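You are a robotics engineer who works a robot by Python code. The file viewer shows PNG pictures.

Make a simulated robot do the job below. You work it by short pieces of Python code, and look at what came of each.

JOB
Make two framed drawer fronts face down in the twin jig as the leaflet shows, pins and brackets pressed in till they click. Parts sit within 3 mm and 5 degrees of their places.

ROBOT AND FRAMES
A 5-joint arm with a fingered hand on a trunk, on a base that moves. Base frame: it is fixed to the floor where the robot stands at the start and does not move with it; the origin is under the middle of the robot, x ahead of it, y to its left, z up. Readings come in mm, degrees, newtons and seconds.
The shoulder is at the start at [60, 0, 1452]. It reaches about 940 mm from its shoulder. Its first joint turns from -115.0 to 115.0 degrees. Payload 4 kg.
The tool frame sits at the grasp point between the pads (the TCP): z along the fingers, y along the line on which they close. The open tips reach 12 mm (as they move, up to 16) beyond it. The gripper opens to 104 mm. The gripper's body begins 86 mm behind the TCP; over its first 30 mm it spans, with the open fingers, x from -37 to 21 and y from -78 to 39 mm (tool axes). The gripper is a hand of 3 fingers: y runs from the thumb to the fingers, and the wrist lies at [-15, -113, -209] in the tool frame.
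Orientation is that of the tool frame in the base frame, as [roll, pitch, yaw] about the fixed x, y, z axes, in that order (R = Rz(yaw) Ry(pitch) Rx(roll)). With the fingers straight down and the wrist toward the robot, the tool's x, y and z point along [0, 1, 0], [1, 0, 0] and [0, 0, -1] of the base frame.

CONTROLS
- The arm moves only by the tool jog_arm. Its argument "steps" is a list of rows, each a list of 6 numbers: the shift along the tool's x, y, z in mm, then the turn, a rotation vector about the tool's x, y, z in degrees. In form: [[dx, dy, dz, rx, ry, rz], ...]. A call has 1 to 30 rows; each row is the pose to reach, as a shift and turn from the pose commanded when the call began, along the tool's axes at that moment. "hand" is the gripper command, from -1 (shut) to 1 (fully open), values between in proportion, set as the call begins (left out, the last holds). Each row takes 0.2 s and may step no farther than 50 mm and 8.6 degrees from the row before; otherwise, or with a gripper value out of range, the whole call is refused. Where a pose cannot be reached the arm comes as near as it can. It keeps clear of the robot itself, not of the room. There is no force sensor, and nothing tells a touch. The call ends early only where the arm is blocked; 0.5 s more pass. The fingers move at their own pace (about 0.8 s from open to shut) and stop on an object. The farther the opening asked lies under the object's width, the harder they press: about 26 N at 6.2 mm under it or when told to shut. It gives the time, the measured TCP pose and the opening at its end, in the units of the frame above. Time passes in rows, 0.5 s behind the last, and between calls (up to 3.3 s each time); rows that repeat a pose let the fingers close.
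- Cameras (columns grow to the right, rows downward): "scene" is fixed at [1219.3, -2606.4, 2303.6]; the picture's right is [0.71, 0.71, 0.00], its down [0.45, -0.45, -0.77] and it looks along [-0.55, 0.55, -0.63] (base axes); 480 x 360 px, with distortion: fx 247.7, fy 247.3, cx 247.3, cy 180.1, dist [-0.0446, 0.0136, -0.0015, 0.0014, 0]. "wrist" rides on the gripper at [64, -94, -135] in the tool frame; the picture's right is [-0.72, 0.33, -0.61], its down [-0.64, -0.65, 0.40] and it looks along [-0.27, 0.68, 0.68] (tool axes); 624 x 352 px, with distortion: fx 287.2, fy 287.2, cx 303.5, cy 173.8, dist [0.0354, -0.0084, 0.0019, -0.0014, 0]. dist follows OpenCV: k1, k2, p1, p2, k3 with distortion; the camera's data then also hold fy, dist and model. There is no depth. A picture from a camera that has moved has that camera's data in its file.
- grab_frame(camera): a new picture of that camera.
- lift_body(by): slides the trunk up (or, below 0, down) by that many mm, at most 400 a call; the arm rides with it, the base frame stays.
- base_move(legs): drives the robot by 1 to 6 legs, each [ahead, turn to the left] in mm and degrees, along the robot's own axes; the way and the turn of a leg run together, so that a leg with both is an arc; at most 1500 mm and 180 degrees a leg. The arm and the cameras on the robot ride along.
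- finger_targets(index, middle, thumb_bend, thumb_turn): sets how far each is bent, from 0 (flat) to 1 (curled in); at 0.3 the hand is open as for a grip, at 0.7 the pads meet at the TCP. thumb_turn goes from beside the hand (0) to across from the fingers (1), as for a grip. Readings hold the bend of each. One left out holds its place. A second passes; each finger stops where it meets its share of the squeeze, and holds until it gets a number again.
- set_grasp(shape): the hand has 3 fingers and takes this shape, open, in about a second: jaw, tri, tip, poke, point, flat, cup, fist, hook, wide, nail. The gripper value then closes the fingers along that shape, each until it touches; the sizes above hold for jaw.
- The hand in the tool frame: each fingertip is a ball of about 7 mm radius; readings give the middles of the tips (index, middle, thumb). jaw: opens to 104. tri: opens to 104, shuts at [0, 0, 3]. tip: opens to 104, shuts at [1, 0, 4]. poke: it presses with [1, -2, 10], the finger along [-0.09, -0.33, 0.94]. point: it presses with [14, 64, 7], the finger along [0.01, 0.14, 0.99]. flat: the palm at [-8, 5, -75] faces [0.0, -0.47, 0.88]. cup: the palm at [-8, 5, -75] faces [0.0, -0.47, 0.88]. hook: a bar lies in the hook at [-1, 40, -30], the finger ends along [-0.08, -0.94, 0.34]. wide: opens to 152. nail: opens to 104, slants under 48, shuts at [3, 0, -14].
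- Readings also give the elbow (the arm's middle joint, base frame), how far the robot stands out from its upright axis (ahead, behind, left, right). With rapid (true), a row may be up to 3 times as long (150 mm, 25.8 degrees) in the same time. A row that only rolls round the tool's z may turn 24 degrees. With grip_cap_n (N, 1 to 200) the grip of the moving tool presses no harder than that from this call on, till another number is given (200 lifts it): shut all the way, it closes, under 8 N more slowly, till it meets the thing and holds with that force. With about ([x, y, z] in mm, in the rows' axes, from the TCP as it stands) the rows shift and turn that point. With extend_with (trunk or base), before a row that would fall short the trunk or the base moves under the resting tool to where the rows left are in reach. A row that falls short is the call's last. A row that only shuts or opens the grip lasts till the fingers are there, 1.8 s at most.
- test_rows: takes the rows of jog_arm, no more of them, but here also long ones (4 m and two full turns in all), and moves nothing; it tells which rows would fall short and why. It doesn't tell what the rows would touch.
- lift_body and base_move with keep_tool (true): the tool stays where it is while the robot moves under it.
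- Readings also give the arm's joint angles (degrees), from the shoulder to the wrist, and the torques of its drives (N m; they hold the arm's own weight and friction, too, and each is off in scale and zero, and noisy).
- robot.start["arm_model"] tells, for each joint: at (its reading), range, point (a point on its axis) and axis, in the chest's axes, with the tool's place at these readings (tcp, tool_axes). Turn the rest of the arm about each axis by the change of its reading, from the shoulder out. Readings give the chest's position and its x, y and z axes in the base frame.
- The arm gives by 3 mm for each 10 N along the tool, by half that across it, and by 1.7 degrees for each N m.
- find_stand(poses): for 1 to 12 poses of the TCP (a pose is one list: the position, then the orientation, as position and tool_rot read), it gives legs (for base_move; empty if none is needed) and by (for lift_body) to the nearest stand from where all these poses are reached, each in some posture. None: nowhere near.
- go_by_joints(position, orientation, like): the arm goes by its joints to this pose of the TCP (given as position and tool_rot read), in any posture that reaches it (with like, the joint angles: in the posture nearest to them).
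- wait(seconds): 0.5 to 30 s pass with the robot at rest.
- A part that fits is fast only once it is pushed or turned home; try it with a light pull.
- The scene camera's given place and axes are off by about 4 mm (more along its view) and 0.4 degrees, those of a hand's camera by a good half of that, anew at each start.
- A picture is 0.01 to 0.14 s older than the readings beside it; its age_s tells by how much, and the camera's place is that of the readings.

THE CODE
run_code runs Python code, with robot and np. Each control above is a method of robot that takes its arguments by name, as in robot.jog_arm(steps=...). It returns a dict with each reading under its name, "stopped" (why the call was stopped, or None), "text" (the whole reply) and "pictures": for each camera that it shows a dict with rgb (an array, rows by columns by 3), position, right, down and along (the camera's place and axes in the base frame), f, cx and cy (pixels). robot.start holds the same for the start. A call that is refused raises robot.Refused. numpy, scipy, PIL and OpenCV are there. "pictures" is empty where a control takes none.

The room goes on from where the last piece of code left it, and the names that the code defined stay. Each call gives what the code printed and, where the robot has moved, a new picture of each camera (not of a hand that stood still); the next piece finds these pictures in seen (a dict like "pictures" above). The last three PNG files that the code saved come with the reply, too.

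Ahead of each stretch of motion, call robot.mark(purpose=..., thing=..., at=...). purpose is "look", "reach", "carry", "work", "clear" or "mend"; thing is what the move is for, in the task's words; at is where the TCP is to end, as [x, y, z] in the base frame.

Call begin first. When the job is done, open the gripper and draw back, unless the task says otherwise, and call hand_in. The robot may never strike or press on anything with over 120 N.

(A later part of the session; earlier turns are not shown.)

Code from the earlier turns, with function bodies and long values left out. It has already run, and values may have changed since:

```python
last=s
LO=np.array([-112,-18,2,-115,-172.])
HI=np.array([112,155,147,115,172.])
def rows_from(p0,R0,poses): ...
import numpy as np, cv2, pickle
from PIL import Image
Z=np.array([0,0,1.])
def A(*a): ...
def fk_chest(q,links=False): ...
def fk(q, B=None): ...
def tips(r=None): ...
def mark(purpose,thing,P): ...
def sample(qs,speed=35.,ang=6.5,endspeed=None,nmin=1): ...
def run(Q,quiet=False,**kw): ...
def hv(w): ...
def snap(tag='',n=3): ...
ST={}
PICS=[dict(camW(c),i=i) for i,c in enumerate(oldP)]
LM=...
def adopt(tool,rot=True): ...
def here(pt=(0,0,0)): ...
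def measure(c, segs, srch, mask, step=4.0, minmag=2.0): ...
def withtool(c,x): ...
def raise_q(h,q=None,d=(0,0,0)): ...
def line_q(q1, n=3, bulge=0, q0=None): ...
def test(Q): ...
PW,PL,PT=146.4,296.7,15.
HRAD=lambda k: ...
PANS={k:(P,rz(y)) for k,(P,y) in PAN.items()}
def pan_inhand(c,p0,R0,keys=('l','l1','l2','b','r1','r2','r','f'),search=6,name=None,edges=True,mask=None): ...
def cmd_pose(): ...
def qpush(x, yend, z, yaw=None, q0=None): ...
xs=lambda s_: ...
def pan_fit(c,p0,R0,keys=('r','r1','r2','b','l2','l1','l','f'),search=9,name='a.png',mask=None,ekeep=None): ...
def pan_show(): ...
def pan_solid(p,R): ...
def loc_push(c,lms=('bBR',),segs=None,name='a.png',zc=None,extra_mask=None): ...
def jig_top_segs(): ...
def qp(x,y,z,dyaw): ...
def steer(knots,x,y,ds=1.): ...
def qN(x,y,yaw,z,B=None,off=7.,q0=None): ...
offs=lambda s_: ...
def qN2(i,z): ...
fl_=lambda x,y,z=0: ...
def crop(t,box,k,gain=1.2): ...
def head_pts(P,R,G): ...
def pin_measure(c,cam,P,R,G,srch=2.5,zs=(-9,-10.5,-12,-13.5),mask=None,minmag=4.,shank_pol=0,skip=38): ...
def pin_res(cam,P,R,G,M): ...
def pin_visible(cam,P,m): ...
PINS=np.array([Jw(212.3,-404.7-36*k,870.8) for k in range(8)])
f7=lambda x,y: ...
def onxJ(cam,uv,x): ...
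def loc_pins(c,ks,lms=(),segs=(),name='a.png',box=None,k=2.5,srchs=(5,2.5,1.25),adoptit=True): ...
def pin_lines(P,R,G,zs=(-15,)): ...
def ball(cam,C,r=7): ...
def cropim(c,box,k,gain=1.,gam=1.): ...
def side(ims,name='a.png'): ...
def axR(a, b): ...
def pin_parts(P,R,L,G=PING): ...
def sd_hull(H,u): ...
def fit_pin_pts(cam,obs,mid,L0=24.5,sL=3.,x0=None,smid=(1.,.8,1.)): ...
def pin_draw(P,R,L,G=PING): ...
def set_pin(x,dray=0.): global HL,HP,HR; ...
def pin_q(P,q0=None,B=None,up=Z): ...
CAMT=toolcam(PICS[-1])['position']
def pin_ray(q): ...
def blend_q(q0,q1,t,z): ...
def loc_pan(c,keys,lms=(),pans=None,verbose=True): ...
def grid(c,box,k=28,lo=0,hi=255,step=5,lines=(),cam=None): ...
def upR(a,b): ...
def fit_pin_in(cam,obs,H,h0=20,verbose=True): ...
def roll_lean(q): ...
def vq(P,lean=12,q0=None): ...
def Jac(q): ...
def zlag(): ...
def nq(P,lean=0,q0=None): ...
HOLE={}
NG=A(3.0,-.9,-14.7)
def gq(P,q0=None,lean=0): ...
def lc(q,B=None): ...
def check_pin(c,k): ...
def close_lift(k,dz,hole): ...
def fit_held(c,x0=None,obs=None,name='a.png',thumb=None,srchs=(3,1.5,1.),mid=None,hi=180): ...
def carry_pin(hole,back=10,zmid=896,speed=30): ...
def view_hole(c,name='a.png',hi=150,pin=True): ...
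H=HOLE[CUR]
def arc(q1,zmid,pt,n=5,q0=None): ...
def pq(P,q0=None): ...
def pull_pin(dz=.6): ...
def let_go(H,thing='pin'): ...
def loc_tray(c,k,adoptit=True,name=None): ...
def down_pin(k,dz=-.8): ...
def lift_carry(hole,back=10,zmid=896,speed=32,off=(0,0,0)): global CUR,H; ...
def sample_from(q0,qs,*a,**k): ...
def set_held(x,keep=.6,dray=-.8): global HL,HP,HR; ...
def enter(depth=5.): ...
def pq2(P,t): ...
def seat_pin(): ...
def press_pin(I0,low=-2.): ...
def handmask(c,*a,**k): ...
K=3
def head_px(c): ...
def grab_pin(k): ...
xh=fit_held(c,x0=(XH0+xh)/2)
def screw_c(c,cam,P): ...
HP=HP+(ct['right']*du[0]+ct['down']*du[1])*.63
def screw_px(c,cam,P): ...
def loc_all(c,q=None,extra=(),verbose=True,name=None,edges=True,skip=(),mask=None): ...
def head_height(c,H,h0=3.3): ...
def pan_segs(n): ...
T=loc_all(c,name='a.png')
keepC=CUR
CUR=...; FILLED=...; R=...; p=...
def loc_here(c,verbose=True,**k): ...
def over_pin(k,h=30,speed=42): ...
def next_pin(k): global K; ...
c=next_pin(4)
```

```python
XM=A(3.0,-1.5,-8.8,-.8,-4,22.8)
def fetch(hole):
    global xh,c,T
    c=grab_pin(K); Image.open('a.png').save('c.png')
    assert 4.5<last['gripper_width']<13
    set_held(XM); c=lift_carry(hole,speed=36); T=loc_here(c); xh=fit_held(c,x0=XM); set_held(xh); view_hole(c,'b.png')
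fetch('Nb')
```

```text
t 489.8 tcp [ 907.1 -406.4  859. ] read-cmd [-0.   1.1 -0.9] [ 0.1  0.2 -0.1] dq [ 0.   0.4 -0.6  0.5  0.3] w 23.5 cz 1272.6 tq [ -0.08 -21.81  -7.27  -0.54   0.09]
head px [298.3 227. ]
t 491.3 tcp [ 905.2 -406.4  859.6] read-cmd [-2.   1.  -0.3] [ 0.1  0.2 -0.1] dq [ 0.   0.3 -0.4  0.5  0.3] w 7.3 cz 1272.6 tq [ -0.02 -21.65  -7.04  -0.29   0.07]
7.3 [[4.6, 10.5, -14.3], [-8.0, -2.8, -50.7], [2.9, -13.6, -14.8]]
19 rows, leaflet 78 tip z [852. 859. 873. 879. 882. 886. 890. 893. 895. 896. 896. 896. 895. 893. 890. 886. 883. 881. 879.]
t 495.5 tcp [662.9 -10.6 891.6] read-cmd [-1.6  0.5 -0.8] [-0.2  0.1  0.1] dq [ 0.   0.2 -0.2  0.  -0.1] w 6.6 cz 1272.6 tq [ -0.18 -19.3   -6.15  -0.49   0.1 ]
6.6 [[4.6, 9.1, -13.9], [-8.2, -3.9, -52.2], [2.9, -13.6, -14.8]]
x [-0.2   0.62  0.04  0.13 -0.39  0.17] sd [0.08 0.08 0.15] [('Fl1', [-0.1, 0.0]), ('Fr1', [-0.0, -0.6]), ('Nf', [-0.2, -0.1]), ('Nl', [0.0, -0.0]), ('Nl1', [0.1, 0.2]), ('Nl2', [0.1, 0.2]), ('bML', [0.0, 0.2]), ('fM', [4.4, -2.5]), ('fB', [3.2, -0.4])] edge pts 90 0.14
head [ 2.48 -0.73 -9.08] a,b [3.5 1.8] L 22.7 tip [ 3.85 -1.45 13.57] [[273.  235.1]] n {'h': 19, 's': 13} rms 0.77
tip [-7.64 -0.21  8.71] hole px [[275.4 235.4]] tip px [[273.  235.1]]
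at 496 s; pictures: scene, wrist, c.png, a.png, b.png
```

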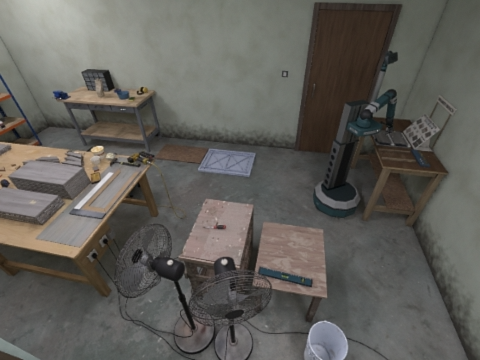

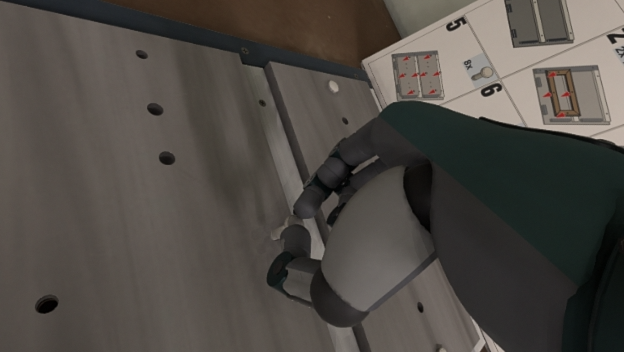

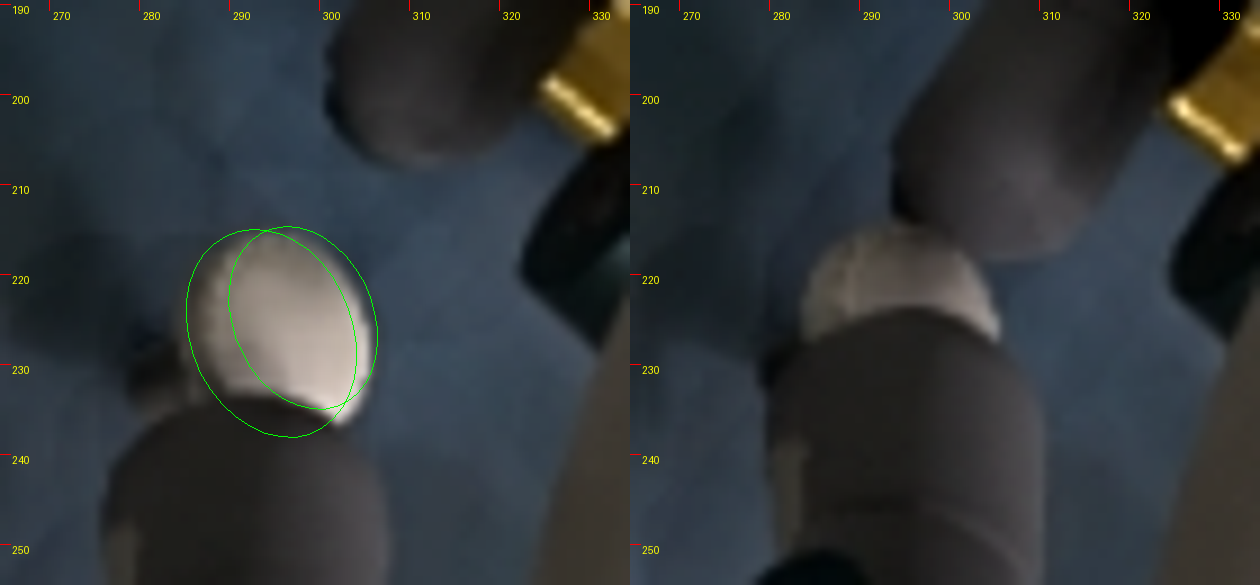

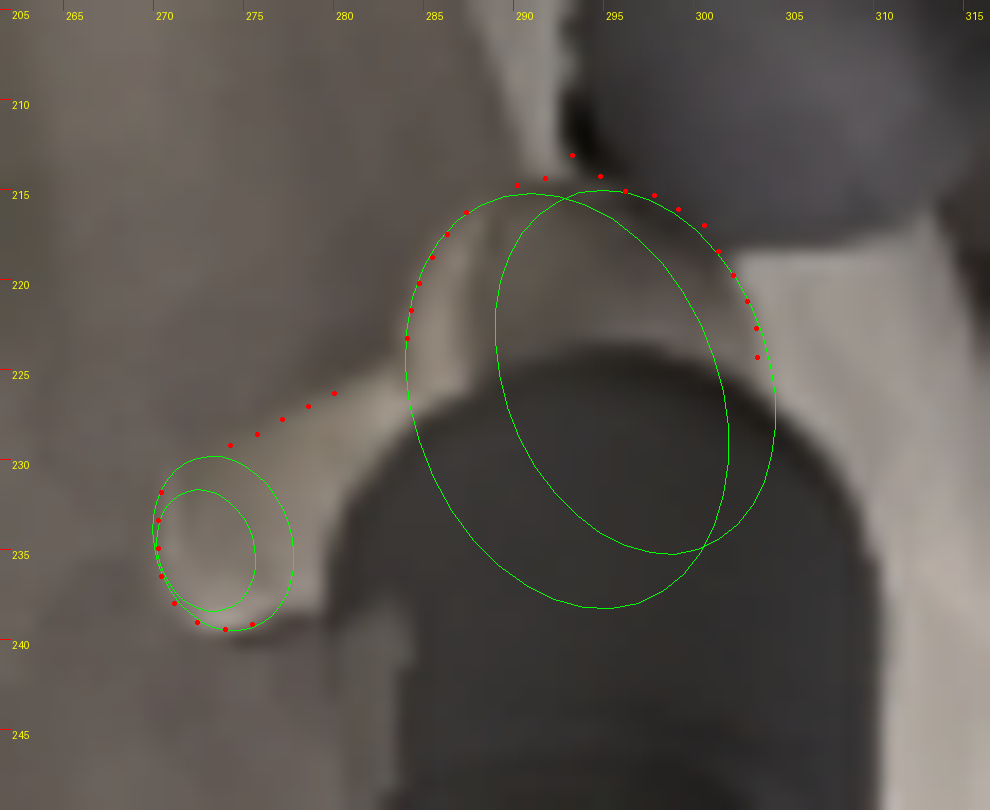

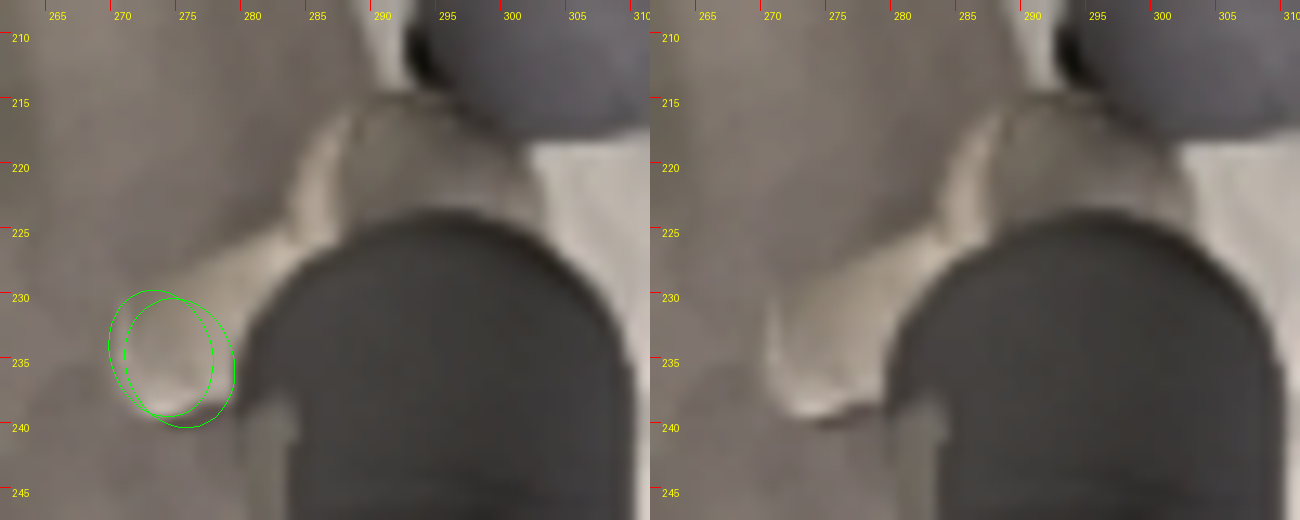

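```python
def loc_here(c,verbose=True,**k):
    cp=fk(ST['q'])[0]+fk(ST['q'])[1]@CAMT
    return loc_all(c,verbose=verbose,skip=[s for s in ('fM','fF','fB') if np.linalg.norm(LM[s]-cp)>215],**k)
T=loc_here(c); adopt(T); c=enter(); T=loc_here(c); view_hole(c)
```

```text
x [-0.17  0.65  0.12  0.07 -0.32  0.18] sd [0.08 0.08 0.15] [('Fl1', [0.0, -0.0]), ('Fr1', [-0.0, -0.5]), ('Nf', [-0.2, -0.1]), ('Nl', [0.0, -0.0]), ('Nl1', [0.1, 0.2]), ('Nl2', [0.0, 0.2]), ('bML', [0.1, 0.1])] edge pts 89 0.13
dp [ 1.2 -1.4 -2.4] dR [ 0.12 -0.24  0.1 ]
t 496.8 tcp [670.3  -7.1 878.2] read-cmd [-0.8  3.  -0.8] [-0.1  0.2 -0.1] dq [ 0.   0.3 -0.3  0.2  0.1] w 6.6 cz 1272.6 tq [  0.13 -19.03  -6.13  -0.49   0.07]
6.6 [[4.6, 9.1, -13.9], [-8.2, -3.9, -52.2], [2.9, -13.6, -14.8]]
x [ 0.82  0.83  0.6   0.1   0.08 -0.01] sd [0.09 0.15 0.17] [('Fl1', [0.0, 0.1]), ('Fr1', [-0.0, -0.1]), ('Nl', [0.1, -0.1]), ('Nl1', [-0.0, 0.0]), ('Nl2', [-0.2, 0.0]), ('bML', [0.3, 0.2])] edge pts 73 0.14
tip [ 0.8   0.85 -4.39] hole px [[276.5 234.8]] tip px [[273.  235.1]]
at 497 s; pictures: scene, wrist, a.png
```

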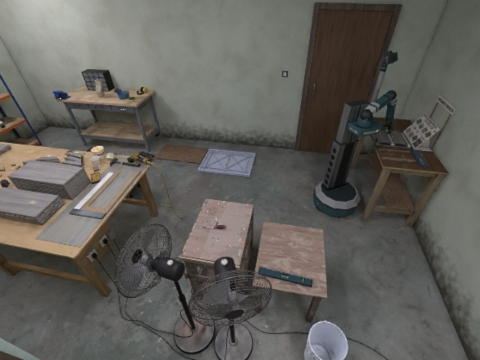

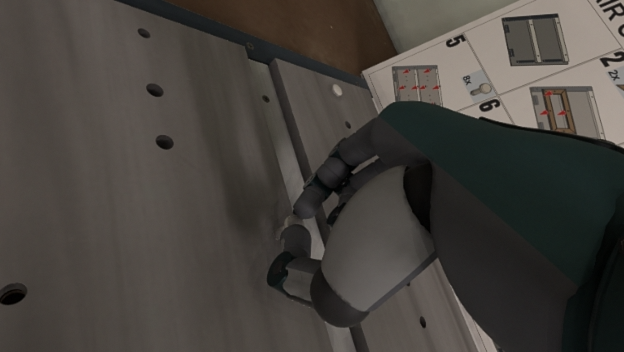

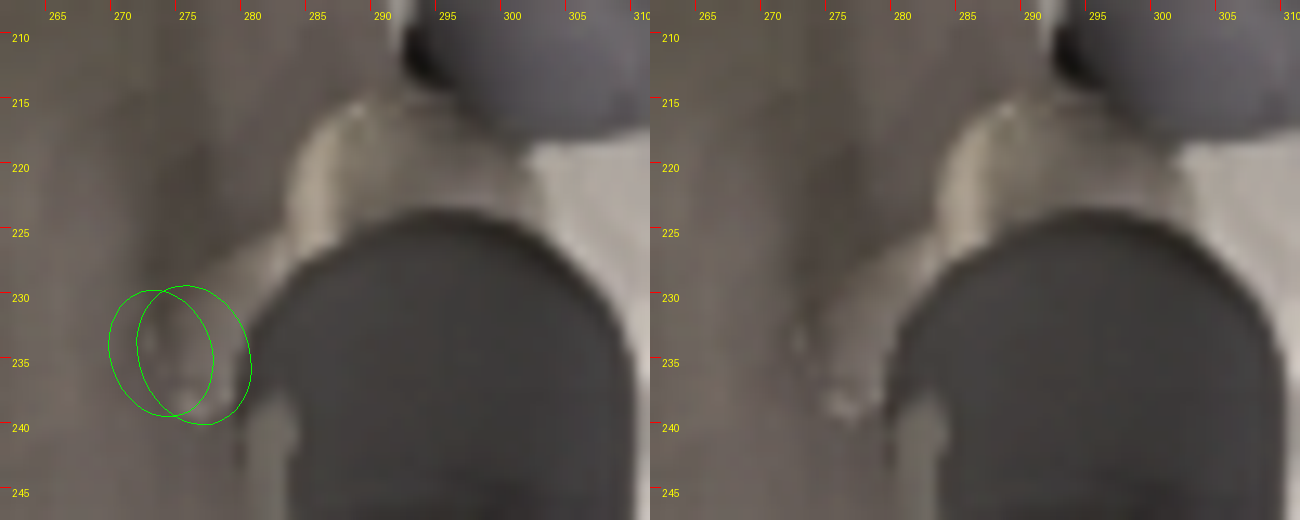

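```python
def press_pin(I0,low=-2.,hand=-1):
    H=HOLE[CUR]
    run([pq2(H+Z*22,0),pq2(H+Z*20.5,0),pq2(H+Z*16,.2),pq2(H+Z*11,.6),pq2(H+Z*6,.8),pq2(H+Z*1.5,.8),pq2(H+Z*low,.8)],hand=hand); print(tips().tolist())
    c=snap('press '+CUR,4); T=loc_here(c,False); cam=withtool(c,np.zeros(6)); p,R=T; print('tips over panel',[(p+R@t-H).round(1) for t in tips()[[0,2]]])
    I1=grid(c,(268,200,318,245),8,5,150,step=10,lines=pin_draw(H+Z*3.3,np.eye(3),23)[:2],cam=cam)
    run([pq2(H+Z*5,.8),pq2(H+Z*12,.6),gq(H+Z*14.5)])
    run([gq(H+Z*14.5),gq(H+Z*13.5),gq(H+Z*10),gq(H+Z*7.3)],hand=hv(22))
    c=snap('home '+CUR,6); T=loc_here(c); cam=withtool(c,np.zeros(6)); p,R=T; print('NG rel hole',(p+R@NG-H).round(1),'head',head_height(c,H))
    side([I0,I1,grid(c,(268,200,318,245),8,5,180,step=10,lines=pin_draw(H+Z*3.3,np.eye(3),23)[:2],cam=cam)],'b.png'); return c
ST['dp']=ST['dp']+A(.5,.5,.3)
I0=seat_pin(); c=press_pin(I0,hand=hv(4))
```

```text
t 497.6 tcp [670.   -8.4 872.1] read-cmd [-1.   1.8  0.4] [-0.1  0.2 -0.2] dq [ 0.   0.1 -0.2 -0.1  0.1] w 7.2 cz 1272.6 tq [  0.16 -16.8   -4.84   0.07  -0.02]
t 499.3 tcp [669.3 -10.4 877.4] read-cmd [-0.7 -0.  -1.3] [-0.3  0.2  0.1] dq [ 0.1  0.3 -0.4  0.2 -0.3] w 20.9 cz 1272.6 tq [ -0.15 -19.85  -6.43  -0.34   0.08]
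NG rel hole [ 0.5  0.3 21. ]
t 502.0 tcp [671.8  -9.  861.3] read-cmd [0.2 0.9 7.1] [ 0.4  0.1 -0.1] dq [ 0.  -0.6  0.1  0.1  0.2] w 5.4 cz 1272.0 tq [-0.03 -9.33 -0.14  1.67 -0.19]
[[4.7, 3.4, -17.9], [-9.1, -4.7, -51.3], [2.5, -7.0, -18.8]]
tips over panel [array([4.3, 5.6, 9. ]), array([-1.9, -2.9,  9.8])]
t 503.0 tcp [668.8 -11.2 868.8] read-cmd [-1.2 -0.9 -1.9] [ 0.   0.3 -0.1] dq [ 0.1  0.3 -0.3 -0.1  0.1] w 3.1 cz 1271.7 tq [ -0.15 -19.23  -6.29  -0.36   0.07]
t 504.5 tcp [668.1  -8.5 863.1] read-cmd [-1.9  1.9 -0.4] [ 0.1  0.3 -0.1] dq [ 0.1  0.2 -0.2 -0.   0.2] w 21.6 cz 1271.8 tq [ -0.44 -18.63  -4.56  -0.18   0.11]
x [ 0.15  0.27  0.29  0.11 -0.07 -0.36] sd [0.12 0.08 0.16] [('Fl1', [-0.0, -0.0]), ('Fr1', [-0.2, -0.5]), ('Nf', [-4.4, -0.1]), ('Nl', [-0.0, -0.1]), ('Nl1', [0.1, 0.6]), ('Nl2', [0.2, 0.8]), ('bML', [0.5, 0.3])] edge pts 75 0.22
NG rel hole [0.1 0.3 7.6] head [0.05 0.6  2.68]
at 504 s; pictures: scene, wrist, b.png
```

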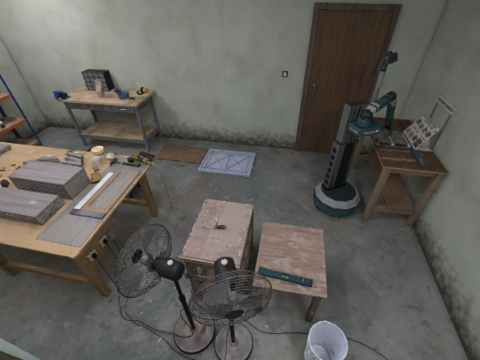

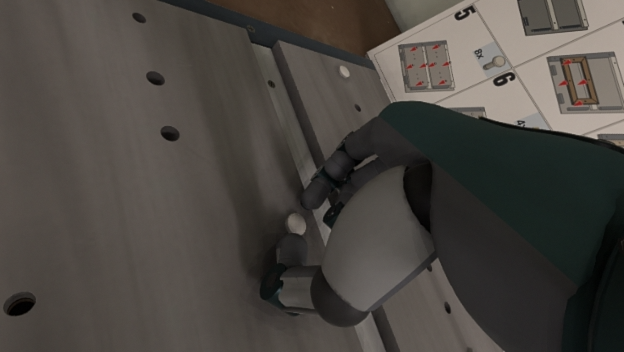

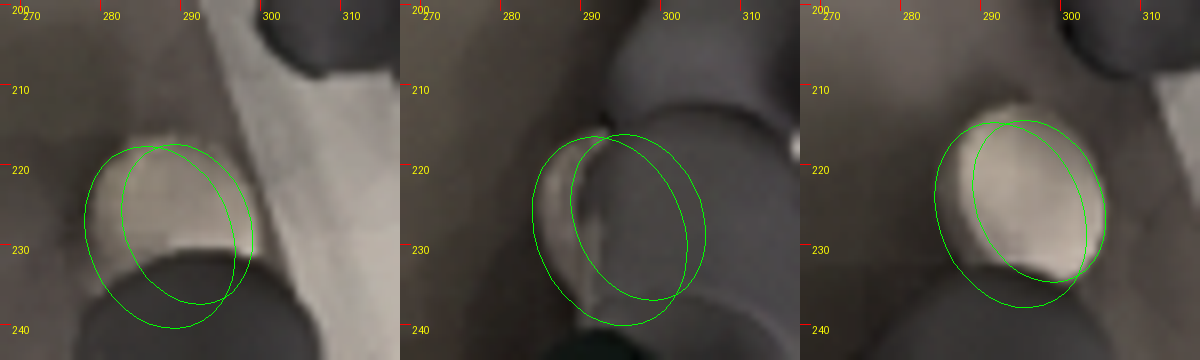

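```python
def pull_pin(dz=.3):
    H=HOLE[CUR]; G=here(NG)
    run([gq(G-Z*dz)],hand=-1,grip_cap_n=5); w=last['gripper_width']; z0=last['position'][2]
    c0=snap('pinch '+CUR,4)
    run([gq(G+Z*1.8),gq(G+Z*3.8)]); rose=last['position'][2]-z0; print('pinch width',w,'->',last['gripper_width'],'rose',round(rose,1),'of',3.8+dz,tips().tolist())
    c=snap('pull '+CUR,6); T=loc_here(c,False); cam=withtool(c,np.zeros(6)); print('head',head_height(c,H))
    side([grid(c0,(275,200,320,245),9,5,170),grid(c,(275,200,320,245),9,5,170,lines=pin_draw(H+Z*3.3,np.eye(3),23)[:2],cam=cam)])
    assert rose<2.2 and last['gripper_width']>4, 'check the pull'
    return c
c=pull_pin(); c=next_pin(5)
```

```text
t 506.0 tcp [670.   -9.6 863.2] read-cmd [-0.   0.7 -0. ] [-0.1  0.2 -0.4] dq [ 0.1  0.2 -0.2 -0.1  0.2] w 7.6 cz 1271.8 tq [ -0.42 -17.4   -3.04   0.48   0.03]
t 506.9 tcp [668.9 -10.4 863.6] read-cmd [-1.1 -0.1 -3.7] [-0.1  0.4 -0.2] dq [ 0.1  0.5 -0.3 -0.1  0.2] w 6.7 cz 1271.7 tq [ -0.44 -20.74  -5.96  -0.45   0.06]
pinch width 7.6 -> 6.7 rose 0.4 of 4.1 [[4.3, 10.0, -13.0], [-8.6, -3.7, -57.0], [1.3, -12.5, -14.6]]
head [-0.06  0.36  2.72]
t 508.1 tcp [668.7 -10.3 881.7] read-cmd [-1.3  0.  -0.5] [-0.1  0.2 -0.2] dq [ 0.1  0.2 -0.1 -0.2  0.1] w 23.0 cz 1271.8 tq [  0.04 -19.84  -6.48  -0.39   0.05]
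15 rows, leaflet 87
t 511.6 tcp [ 906.4 -441.7  889.2] read-cmd [-1.3  1.8 -1.2] [ 0.   0.1 -0.2] dq [ 0.   0.5 -0.5  0.3  0.1] w 23.0 cz 1271.8 tq [  0.36 -21.1   -7.8   -0.37   0.12]
x [ 0.78 -0.16 -0.23 -0.18  0.03 -0.18] sd [0.26 0.18 0.4 ] pins [(5, 14, np.float64(0.13)), (6, 0, None), (7, 0, None)] [('T1', array([-0.1, -0.1])), ('T2', array([0.1, 0.1])), ('T3', array([0.1, 0.1])), ('T4', array([ 0.2, -0. ]))]
dp [ 2.8 -2.  -2.4] dR [-0.18  0.03 -0.18]
at 512 s; pictures: scene, wrist, a.png, b.png
```

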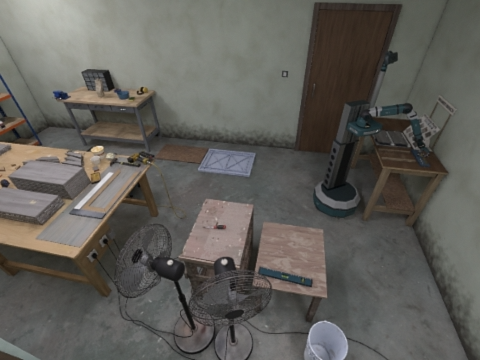

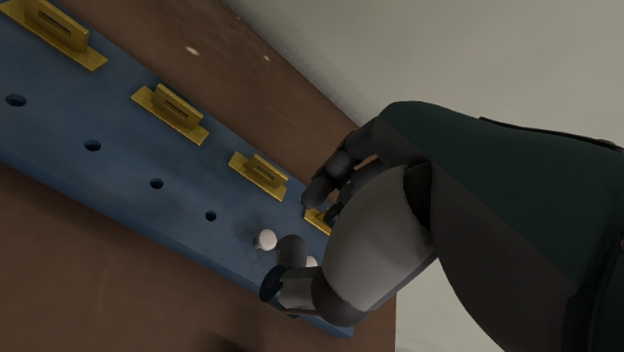

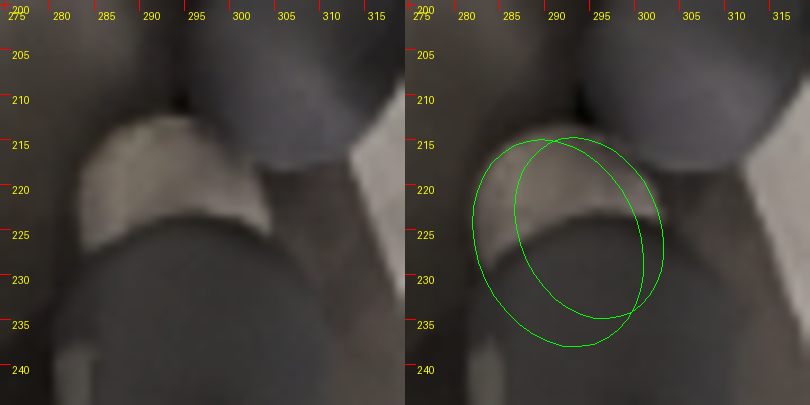

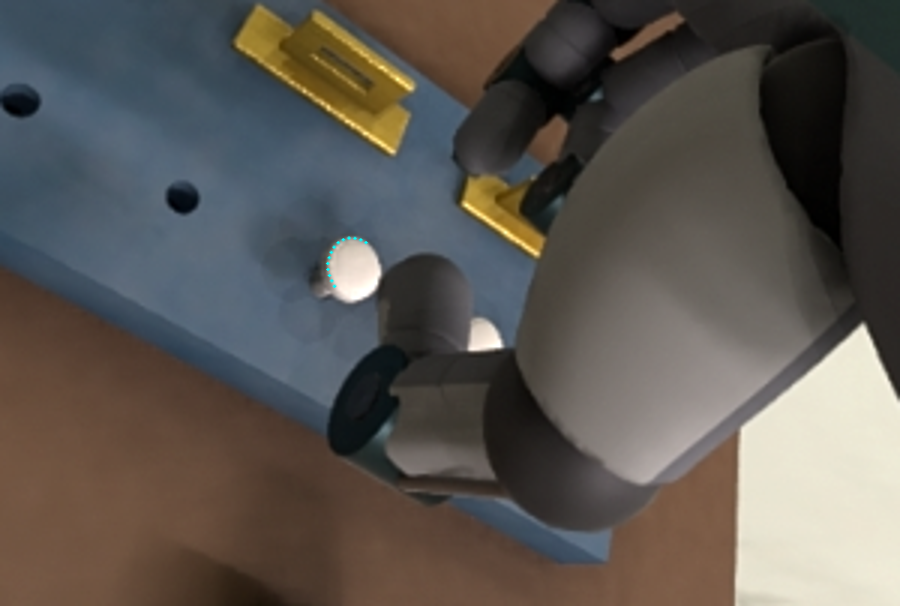

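```python
def lift_carry(hole,back=10,zmid=896,speed=32,off=(0,0,0)):
    global CUR,H
    CUR=hole; H=HOLE[hole]
    G=here(NG); qa=gq(G+Z*5); qb=gq(G+Z*12); qc=gq(G+Z*20)
    q1=pin_q(H); d=pin_ray(q1); qh=pin_q(H-d*back+A(*off),q1)
    Q=[qa,qb]+list(sample_from(qb,[qc]+arc(qh,zmid,HP,q0=qc),speed,5.5,9)); cl_=min(lc(q) for q in Q)
    print(len(Q),'rows, leaflet',cl_,'q',qh.round(0)); assert cl_>20
    r=robot.test_rows(steps=rows_from(*fk_chest(ST['q']),[fk_chest(q) for q in Q])); assert 'every row is in reach' in r['text'],r['text']
    mark('carry','pin',H+Z*3)
    run(Q); print(last['gripper_width'],tips().tolist()); return snap('hover '+hole,8)
fetch('Nl')
```

```text
t 512.5 tcp [ 905.8 -443.1  859. ] read-cmd [-1.8  0.4 -0.9] [0.  0.1 0.2] dq [ 0.   0.3 -0.5  0.1 -0.3] w 23.0 cz 1271.8 tq [  0.14 -22.05  -7.41  -0.53   0.04]
head px [298.8 226.4]
t 513.8 tcp [ 905.7 -443.2  858.9] read-cmd [-2.   0.4 -1. ] [0.  0.1 0.2] dq [ 0.   0.3 -0.5  0.1 -0.3] w 7.0 cz 1271.8 tq [  0.16 -21.44  -7.01  -0.39   0.06]
7.0 [[3.9, 8.9, -14.2], [-8.9, -2.3, -49.1], [2.9, -15.0, -15.4]]
pin_q short [ 151.28 -106.75    0.15  -11.23   -8.78   -1.8 ]
pin_q short [138.57 -97.85   0.14 -11.24  -8.79  -1.8 ]
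49 rows, leaflet 62 q [-112.   96.   12.   92. -172.]
Traceback (most recent call last):
  File "code327", line 11, in <module>
    fetch('Nl')
    ~~~~~^^^^^^
  File "code323", line 6, in fetch
    set_held(XM); c=lift_carry(hole,speed=36); T=loc_here(c); xh=fit_held(c,x0=XM); set_held(xh); view_hole(c,'b.png')
                    ~~~~~~~~~~^^^^^^^^^^^^^^^
  File "code327", line 8, in lift_carry
    r=robot.test_rows(steps=rows_from(*fk_chest(ST['q']),[fk_chest(q) for q in Q])); assert 'every row is in reach' in r['text'],r['text']
Refused: the rows must be a list of 1 to 30 entries
at 514 s; pictures: scene, wrist, a.png, c.png
```

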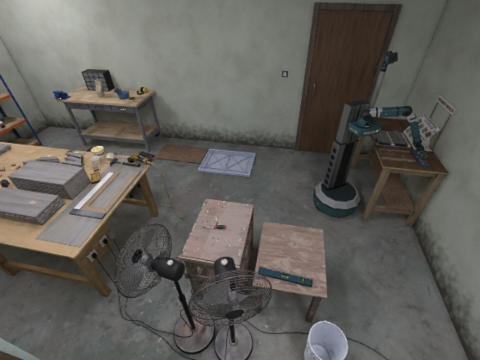

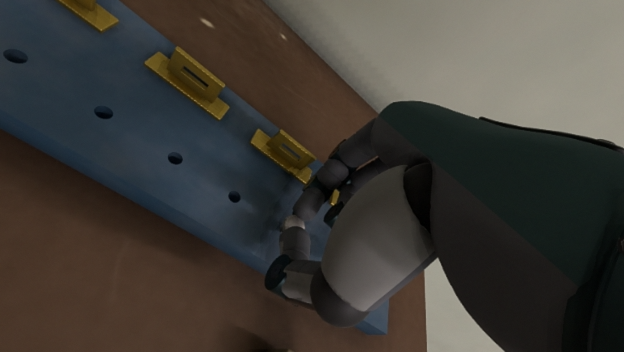

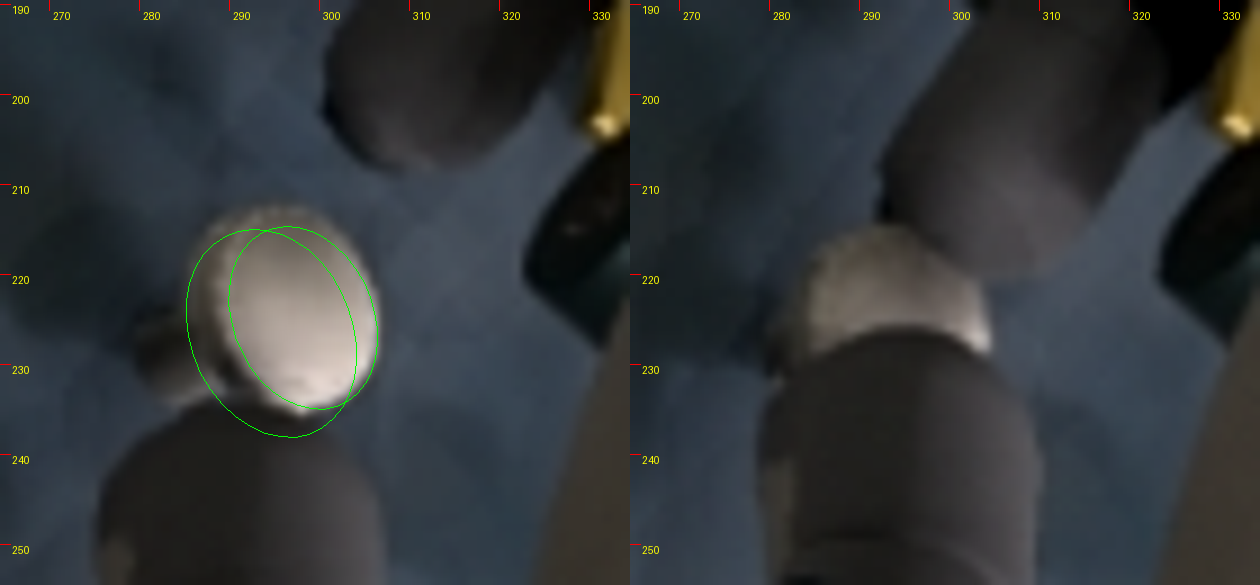

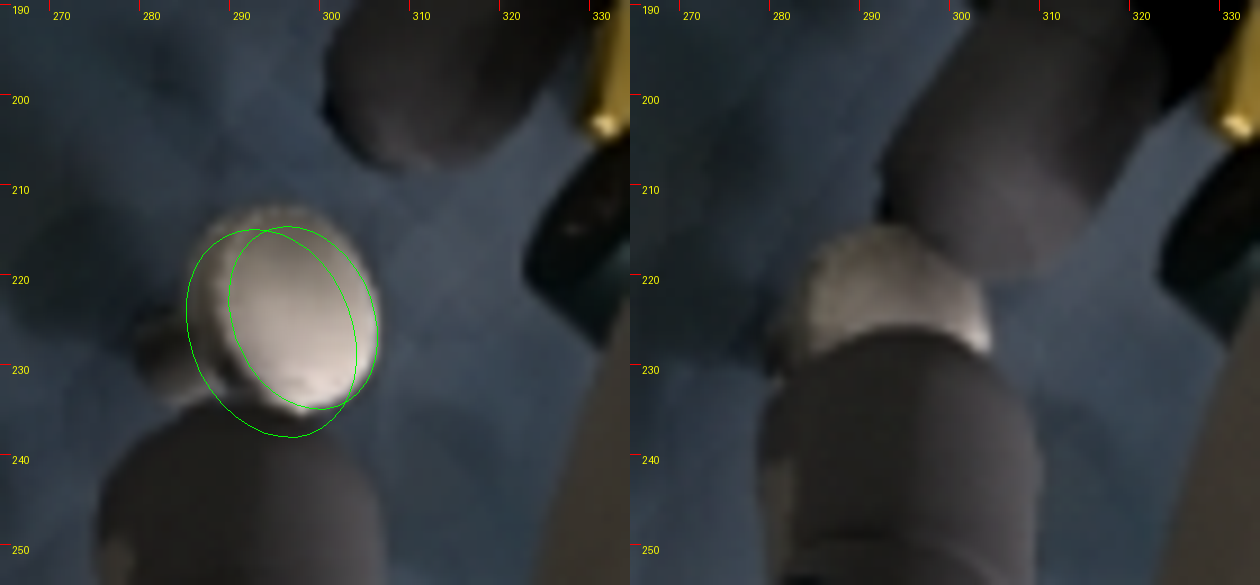

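```python
print(LO,HI, robot.start['arm_model'][0] if isinstance(robot.start['arm_model'],list) else [ (j['range']) for j in robot.start['arm_model']['joints']] if 'joints' in robot.start['arm_model'] else robot.start['arm_model'].keys())
LO=np.array(LO,float); LO[0]=-114.5
H=HOLE['Nl']; q1=pin_q(H,A(-111,65,88,-10,0)); print(q1); 
for P in (H-pin_ray(q1)*10,H-Z*12,H-Z*25): print(pin_q(P,q1))
Q=[q1+(ST['q']-q1)*t for t in np.linspace(1,0,15)[1:]]; Q=[raise_q(30,q) for q in Q]+[q1,pin_q(H-Z*25,q1),pin_q(H-Z*25+A(-3,3,0),q1)]
r=test(Q); print(Q[-1])
```

```text
[-112.  -18.    2. -115. -172.] [112. 155. 147. 115. 172.] dict_keys(['at', 'range', 'point', 'axis', 'slides', 'tcp', 'tool_axes'])
[-111.48   63.69   86.78   -5.22    0.98]
[-111.78   62.07   88.61   -5.44    0.98]
[-111.48   65.4    85.73   -5.88    0.98]
[-111.48   67.28   84.5    -6.53    0.98]
every row is in reach
fingertips at the last pose, as now bent (base frame): [[431.0, 450.0, 873.0], [444.0, 440.0, 908.0], [432.0, 427.0, 874.0]]
[-111.86   67.36   84.28   -6.4     0.98]
at 514 s; pictures: scene, wrist
```

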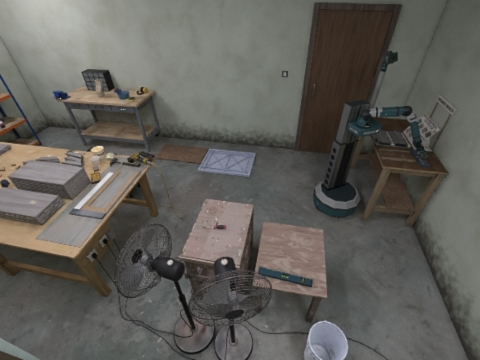

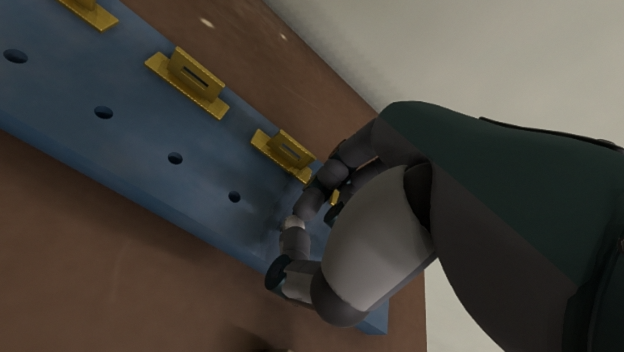

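```python
q2=q1.copy(); q2[0]=-113.3; r=test(Q[:-2]+[q2])
def lift_carry(hole,back=10,zmid=896,speed=32,off=(0,0,0)):
    global CUR,H
    CUR=hole; H=HOLE[hole]
    G=here(NG); qa=gq(G+Z*5); qb=gq(G+Z*12); qc=gq(G+Z*20)
    q1=pin_q(H,A(-100,62,95,-12,0)); d=pin_ray(q1); qh=pin_q(H-d*back+A(*off),q1); assert abs(qh[4])<25 and qh[2]>30
    Q=[qa,qb]+list(sample_from(qb,[qc]+arc(qh,zmid,HP,q0=qc),speed,5.5,9)); cl_=min(lc(q) for q in Q)
    print(len(Q),'rows, leaflet',cl_,'q',qh.round(0)); assert cl_>20
    r=robot.test_rows(steps=rows_from(*fk_chest(ST['q']),[fk_chest(q) for q in Q])); assert 'every row is in reach' in r['text'],r['text']
    mark('carry','pin',H+Z*3)
    run(Q); print(last['gripper_width'],tips().tolist()); return snap('hover '+hole,8)
assert 'every row' in r['text']
set_held(XM); c=lift_carry('Nl',speed=36); T=loc_here(c); xh=fit_held(c,x0=XM); set_held(xh); view_hole(c,'b.png')
```

```text
would fall short: row 16 (row 16: joint 1 at its end (1 is at the shoulder); short by 12.0 mm and 1.0 degrees; no clear posture reaches the last pose from here; with extend_with the robot looks for a place from which the rows are in reach)
fingertips at the last pose, as now bent (base frame): [[415.0, 448.0, 897.0], [429.0, 439.0, 933.0], [416.0, 426.0, 899.0]]
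Traceback (most recent call last):
  File "code329", line 12, in <module>
    assert 'every row' in r['text']
           ^^^^^^^^^^^^^^^^^^^^^^^^
AssertionError
at 514 s; pictures: scene, wrist
```

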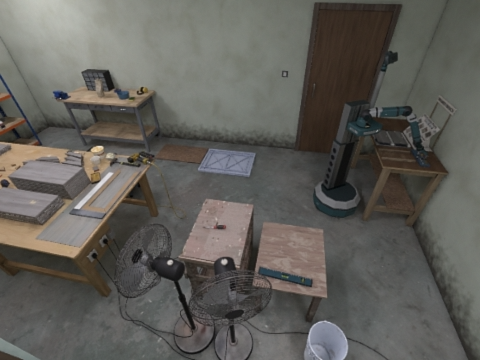

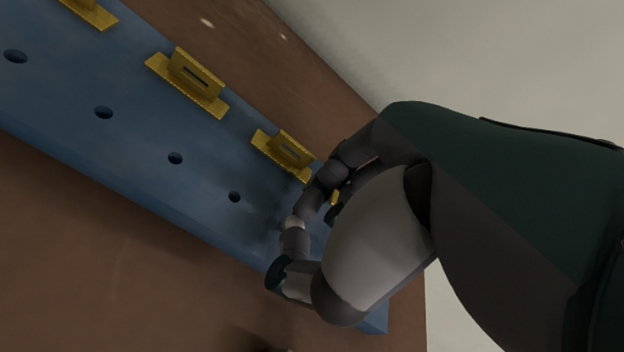

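```python
LO[0]=-112.1
set_held(XM); c=lift_carry('Nl',back=9,speed=36); T=loc_here(c); xh=fit_held(c,x0=XM); set_held(xh); view_hole(c,'b.png')
```

```text
23 rows, leaflet 83 q [-112.   62.   88.   -5.    1.]
t 518.8 tcp [606.  118.9 891.6] read-cmd [-1.7  1.2  0. ] [0.  0.  0.1] dq [ 0.1  0.3 -0.5  0.5 -0.1] w 4.4 cz 1271.8 tq [ -0.26 -21.3   -7.18  -0.53   0.12]
4.4 [[3.7, 7.5, -12.7], [-8.3, -2.2, -58.9], [2.8, -14.3, -14.6]]
x [-0.31  1.25 -0.1  -0.03 -0.09  0.16] sd [0.18 0.31 0.69] [('Fl2', [-0.0, -0.0]), ('fF', [1.2, 0.9])] edge pts 49 0.17
head [ 3.55 -1.83 -9.26] a,b [-3.2 -0.5] L 22.9 tip [ 2.27 -1.64 13.64] [[274.7 236.8]] n {'h': 19, 's': 12} rms 1.24
tip [-5.77 -2.07  7.69] hole px [[275.7 236.2]] tip px [[274.7 236.8]]
at 519 s; pictures: scene, wrist, a.png, b.png
```

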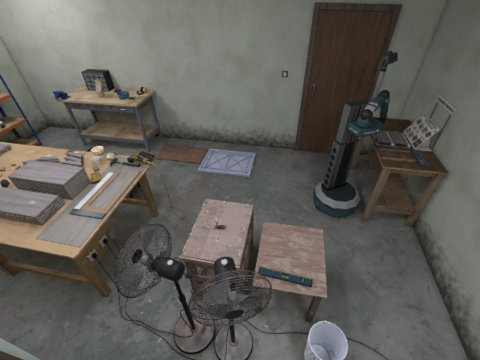

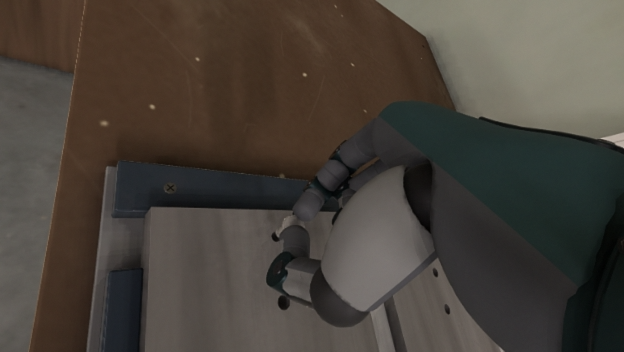

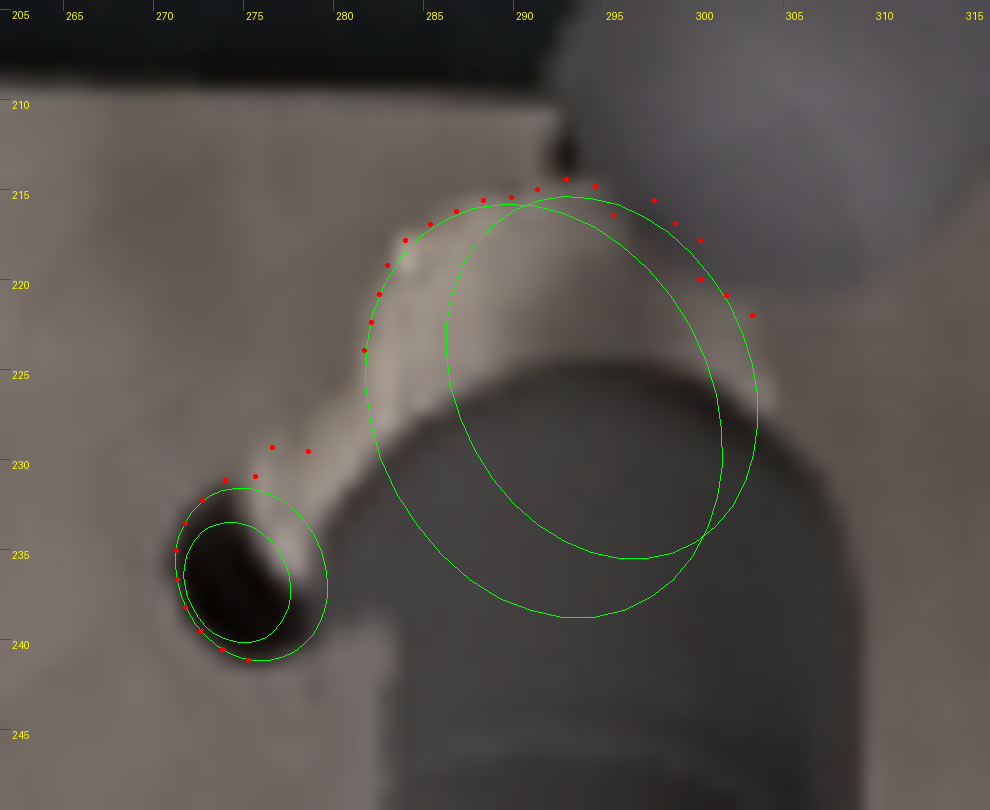

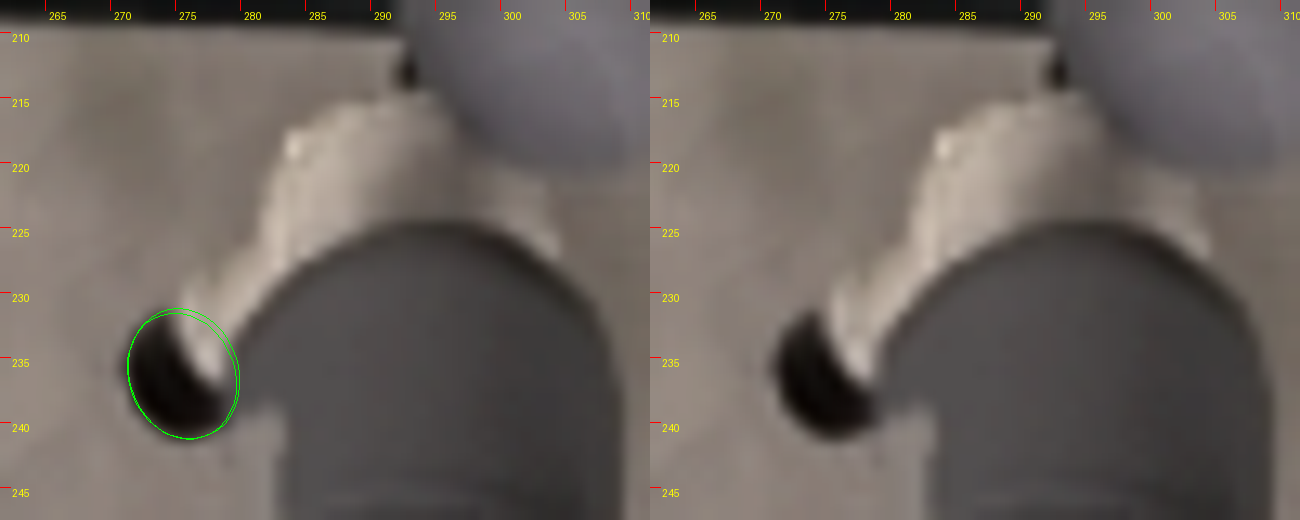

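```python
c=snap('hover Nl2',16); grid(c,(266,208,310,245),26,20,160).save('a.png')
```

```text
at 519 s; pictures: a.png
```

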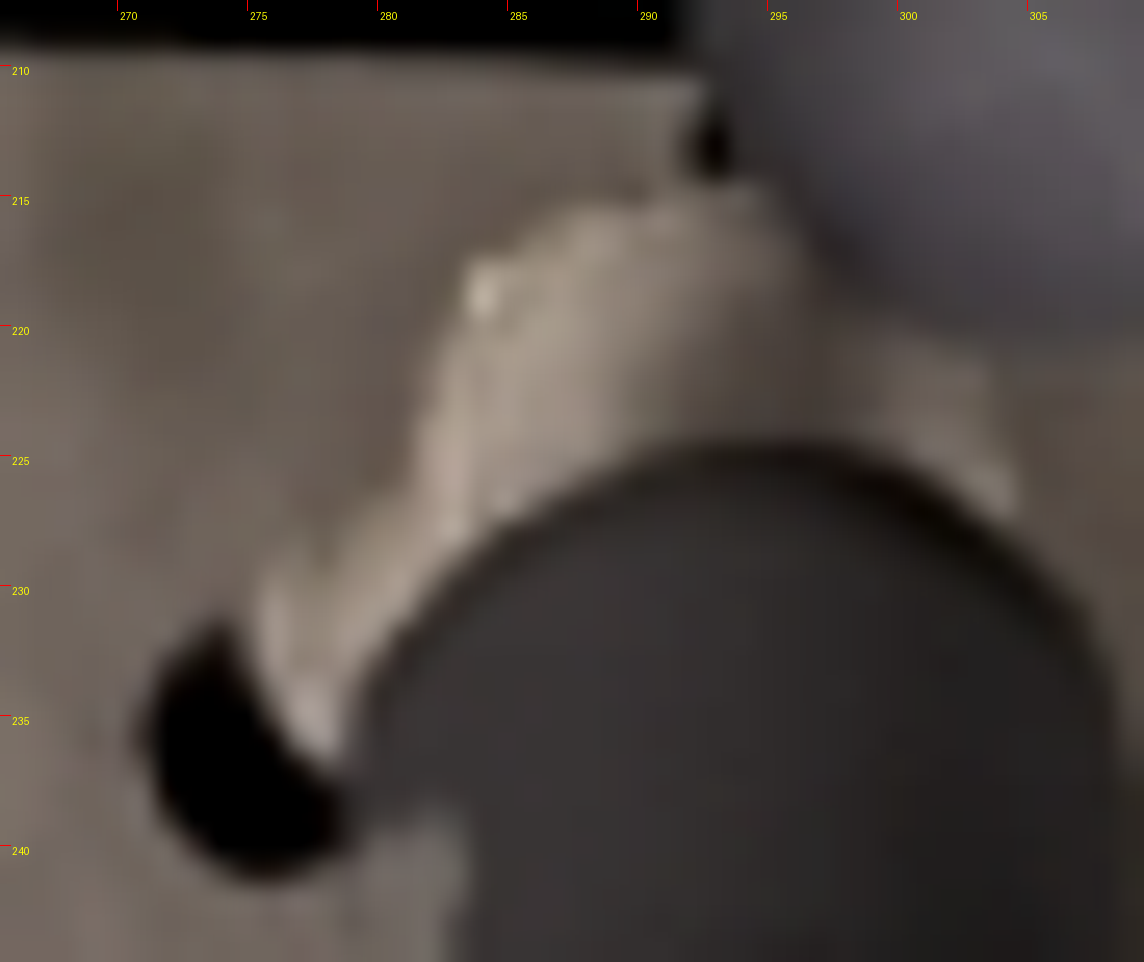

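```python
obs={'h':[(281.3,224),(282,221),(283.3,217.8),(286.5,215.6),(290,214.9),(293.5,214.3),(303.4,222.5),(304.5,226)],'s':[(274.7,231.2),(275.1,233.3),(276.2,235.5),(278,237.1),(275.5,228.8),(279,226.8)]}
xh=fit_held(c,x0=XM+A(0,0,0,-3,-8,0),obs=obs); T=loc_here(c,extra=[('Nl',H,A(275.4,236.2))])
```

```text
head [ 3.69 -1.86 -8.8 ] a,b [ -5.8 -10.9] L 22.8 tip [ 1.37  2.41 13.45] [[278.5 232.4]] n {'h': 8, 's': 6} rms 0.82
x [-0.33  1.1   0.25  0.06 -0.01  0.19] sd [0.17 0.18 0.43] [('Nl', [0.1, -0.0]), ('Fl2', [-0.0, -0.1]), ('fF', [1.1, 1.1])] edge pts 49 0.18
at 519 s; pictures: a.png
```

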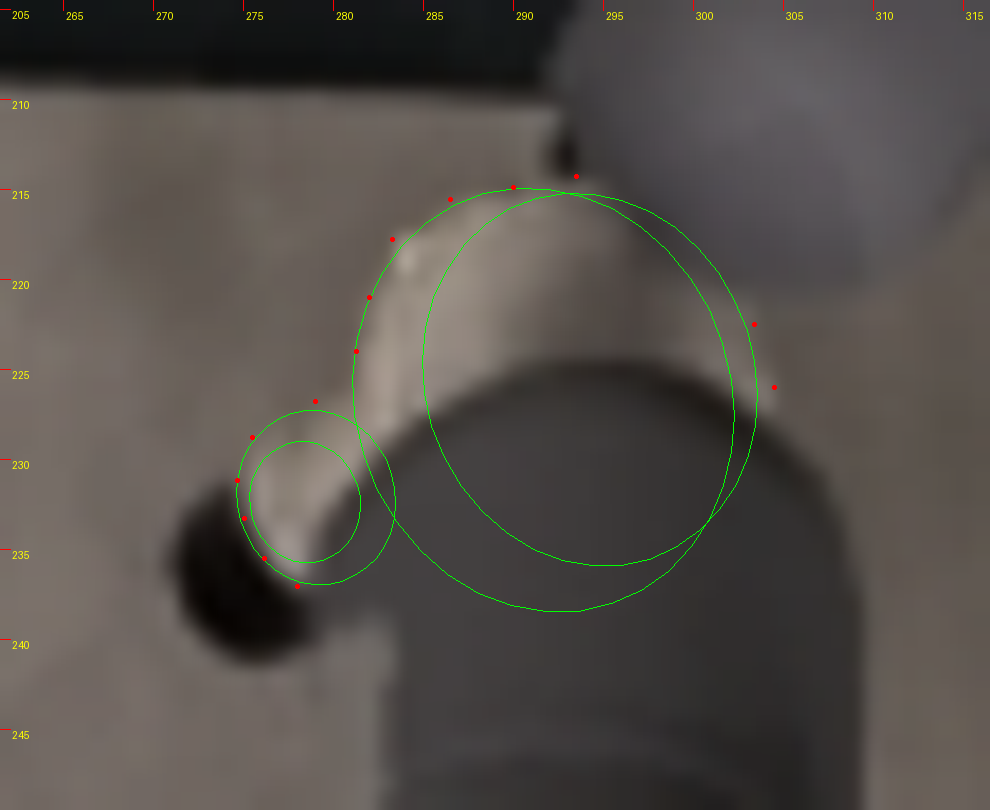

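```python
adopt(T); set_held(xh,.85)
q1=pin_q(H); d=pin_ray(q1); qh=pin_q(H-d*6,q1); print(q1,qh,d)
Q=sample(line_q(qh,2),20,3.5,5); r=test(Q); assert 'every row' in r['text']
print([(fk(q)[0]+fk(q)[1]@HP-H).round(1).tolist() for q in Q])
run(Q); print(last['gripper_width'],tips().tolist()); c=snap('hover Nl3',10); T=loc_here(c); view_hole(c)
```

```text
dp [ 2.4 -0.9 -2.2] dR [-0.11  0.02  0.01]
[-110.92   64.65   82.19    4.89   10.67] [-111.09   63.7    83.14    4.89   10.67] [ 0.45  0.08 -0.89]
every row is in reach
fingertips at the last pose, as now bent (base frame): [[437.0, 447.0, 900.0], [453.0, 441.0, 946.0], [434.0, 425.0, 905.0]]
[[-2.7, 0.5, 7.6], [-2.7, 0.3, 7.0], [-2.7, 0.1, 6.4], [-2.7, -0.1, 6.0], [-2.7, -0.3, 5.7], [-2.7, -0.4, 5.5], [-2.7, -0.5, 5.3]]
t 520.5 tcp [605.9 119.2 888.9] read-cmd [-3.   1.2 -0.1] [0.2 0.  0. ] dq [-0.   0.3 -0.3  0.   0. ] w 4.4 cz 1271.8 tq [ -0.14 -21.2   -8.1   -0.27   0.14]
4.4 [[3.7, 7.5, -12.7], [-8.3, -2.2, -58.9], [2.8, -14.3, -14.6]]
x [ 0.04  0.84 -0.79 -0.08 -0.05  0.07] sd [0.13 0.31 0.75] [('fF', [-0.1, 0.8])] edge pts 50 0.14
tip [-2.63  0.32  4.55] hole px [[279.2 233.4]] tip px [[278.5 232.4]]
at 521 s; pictures: scene, wrist, a.png
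```

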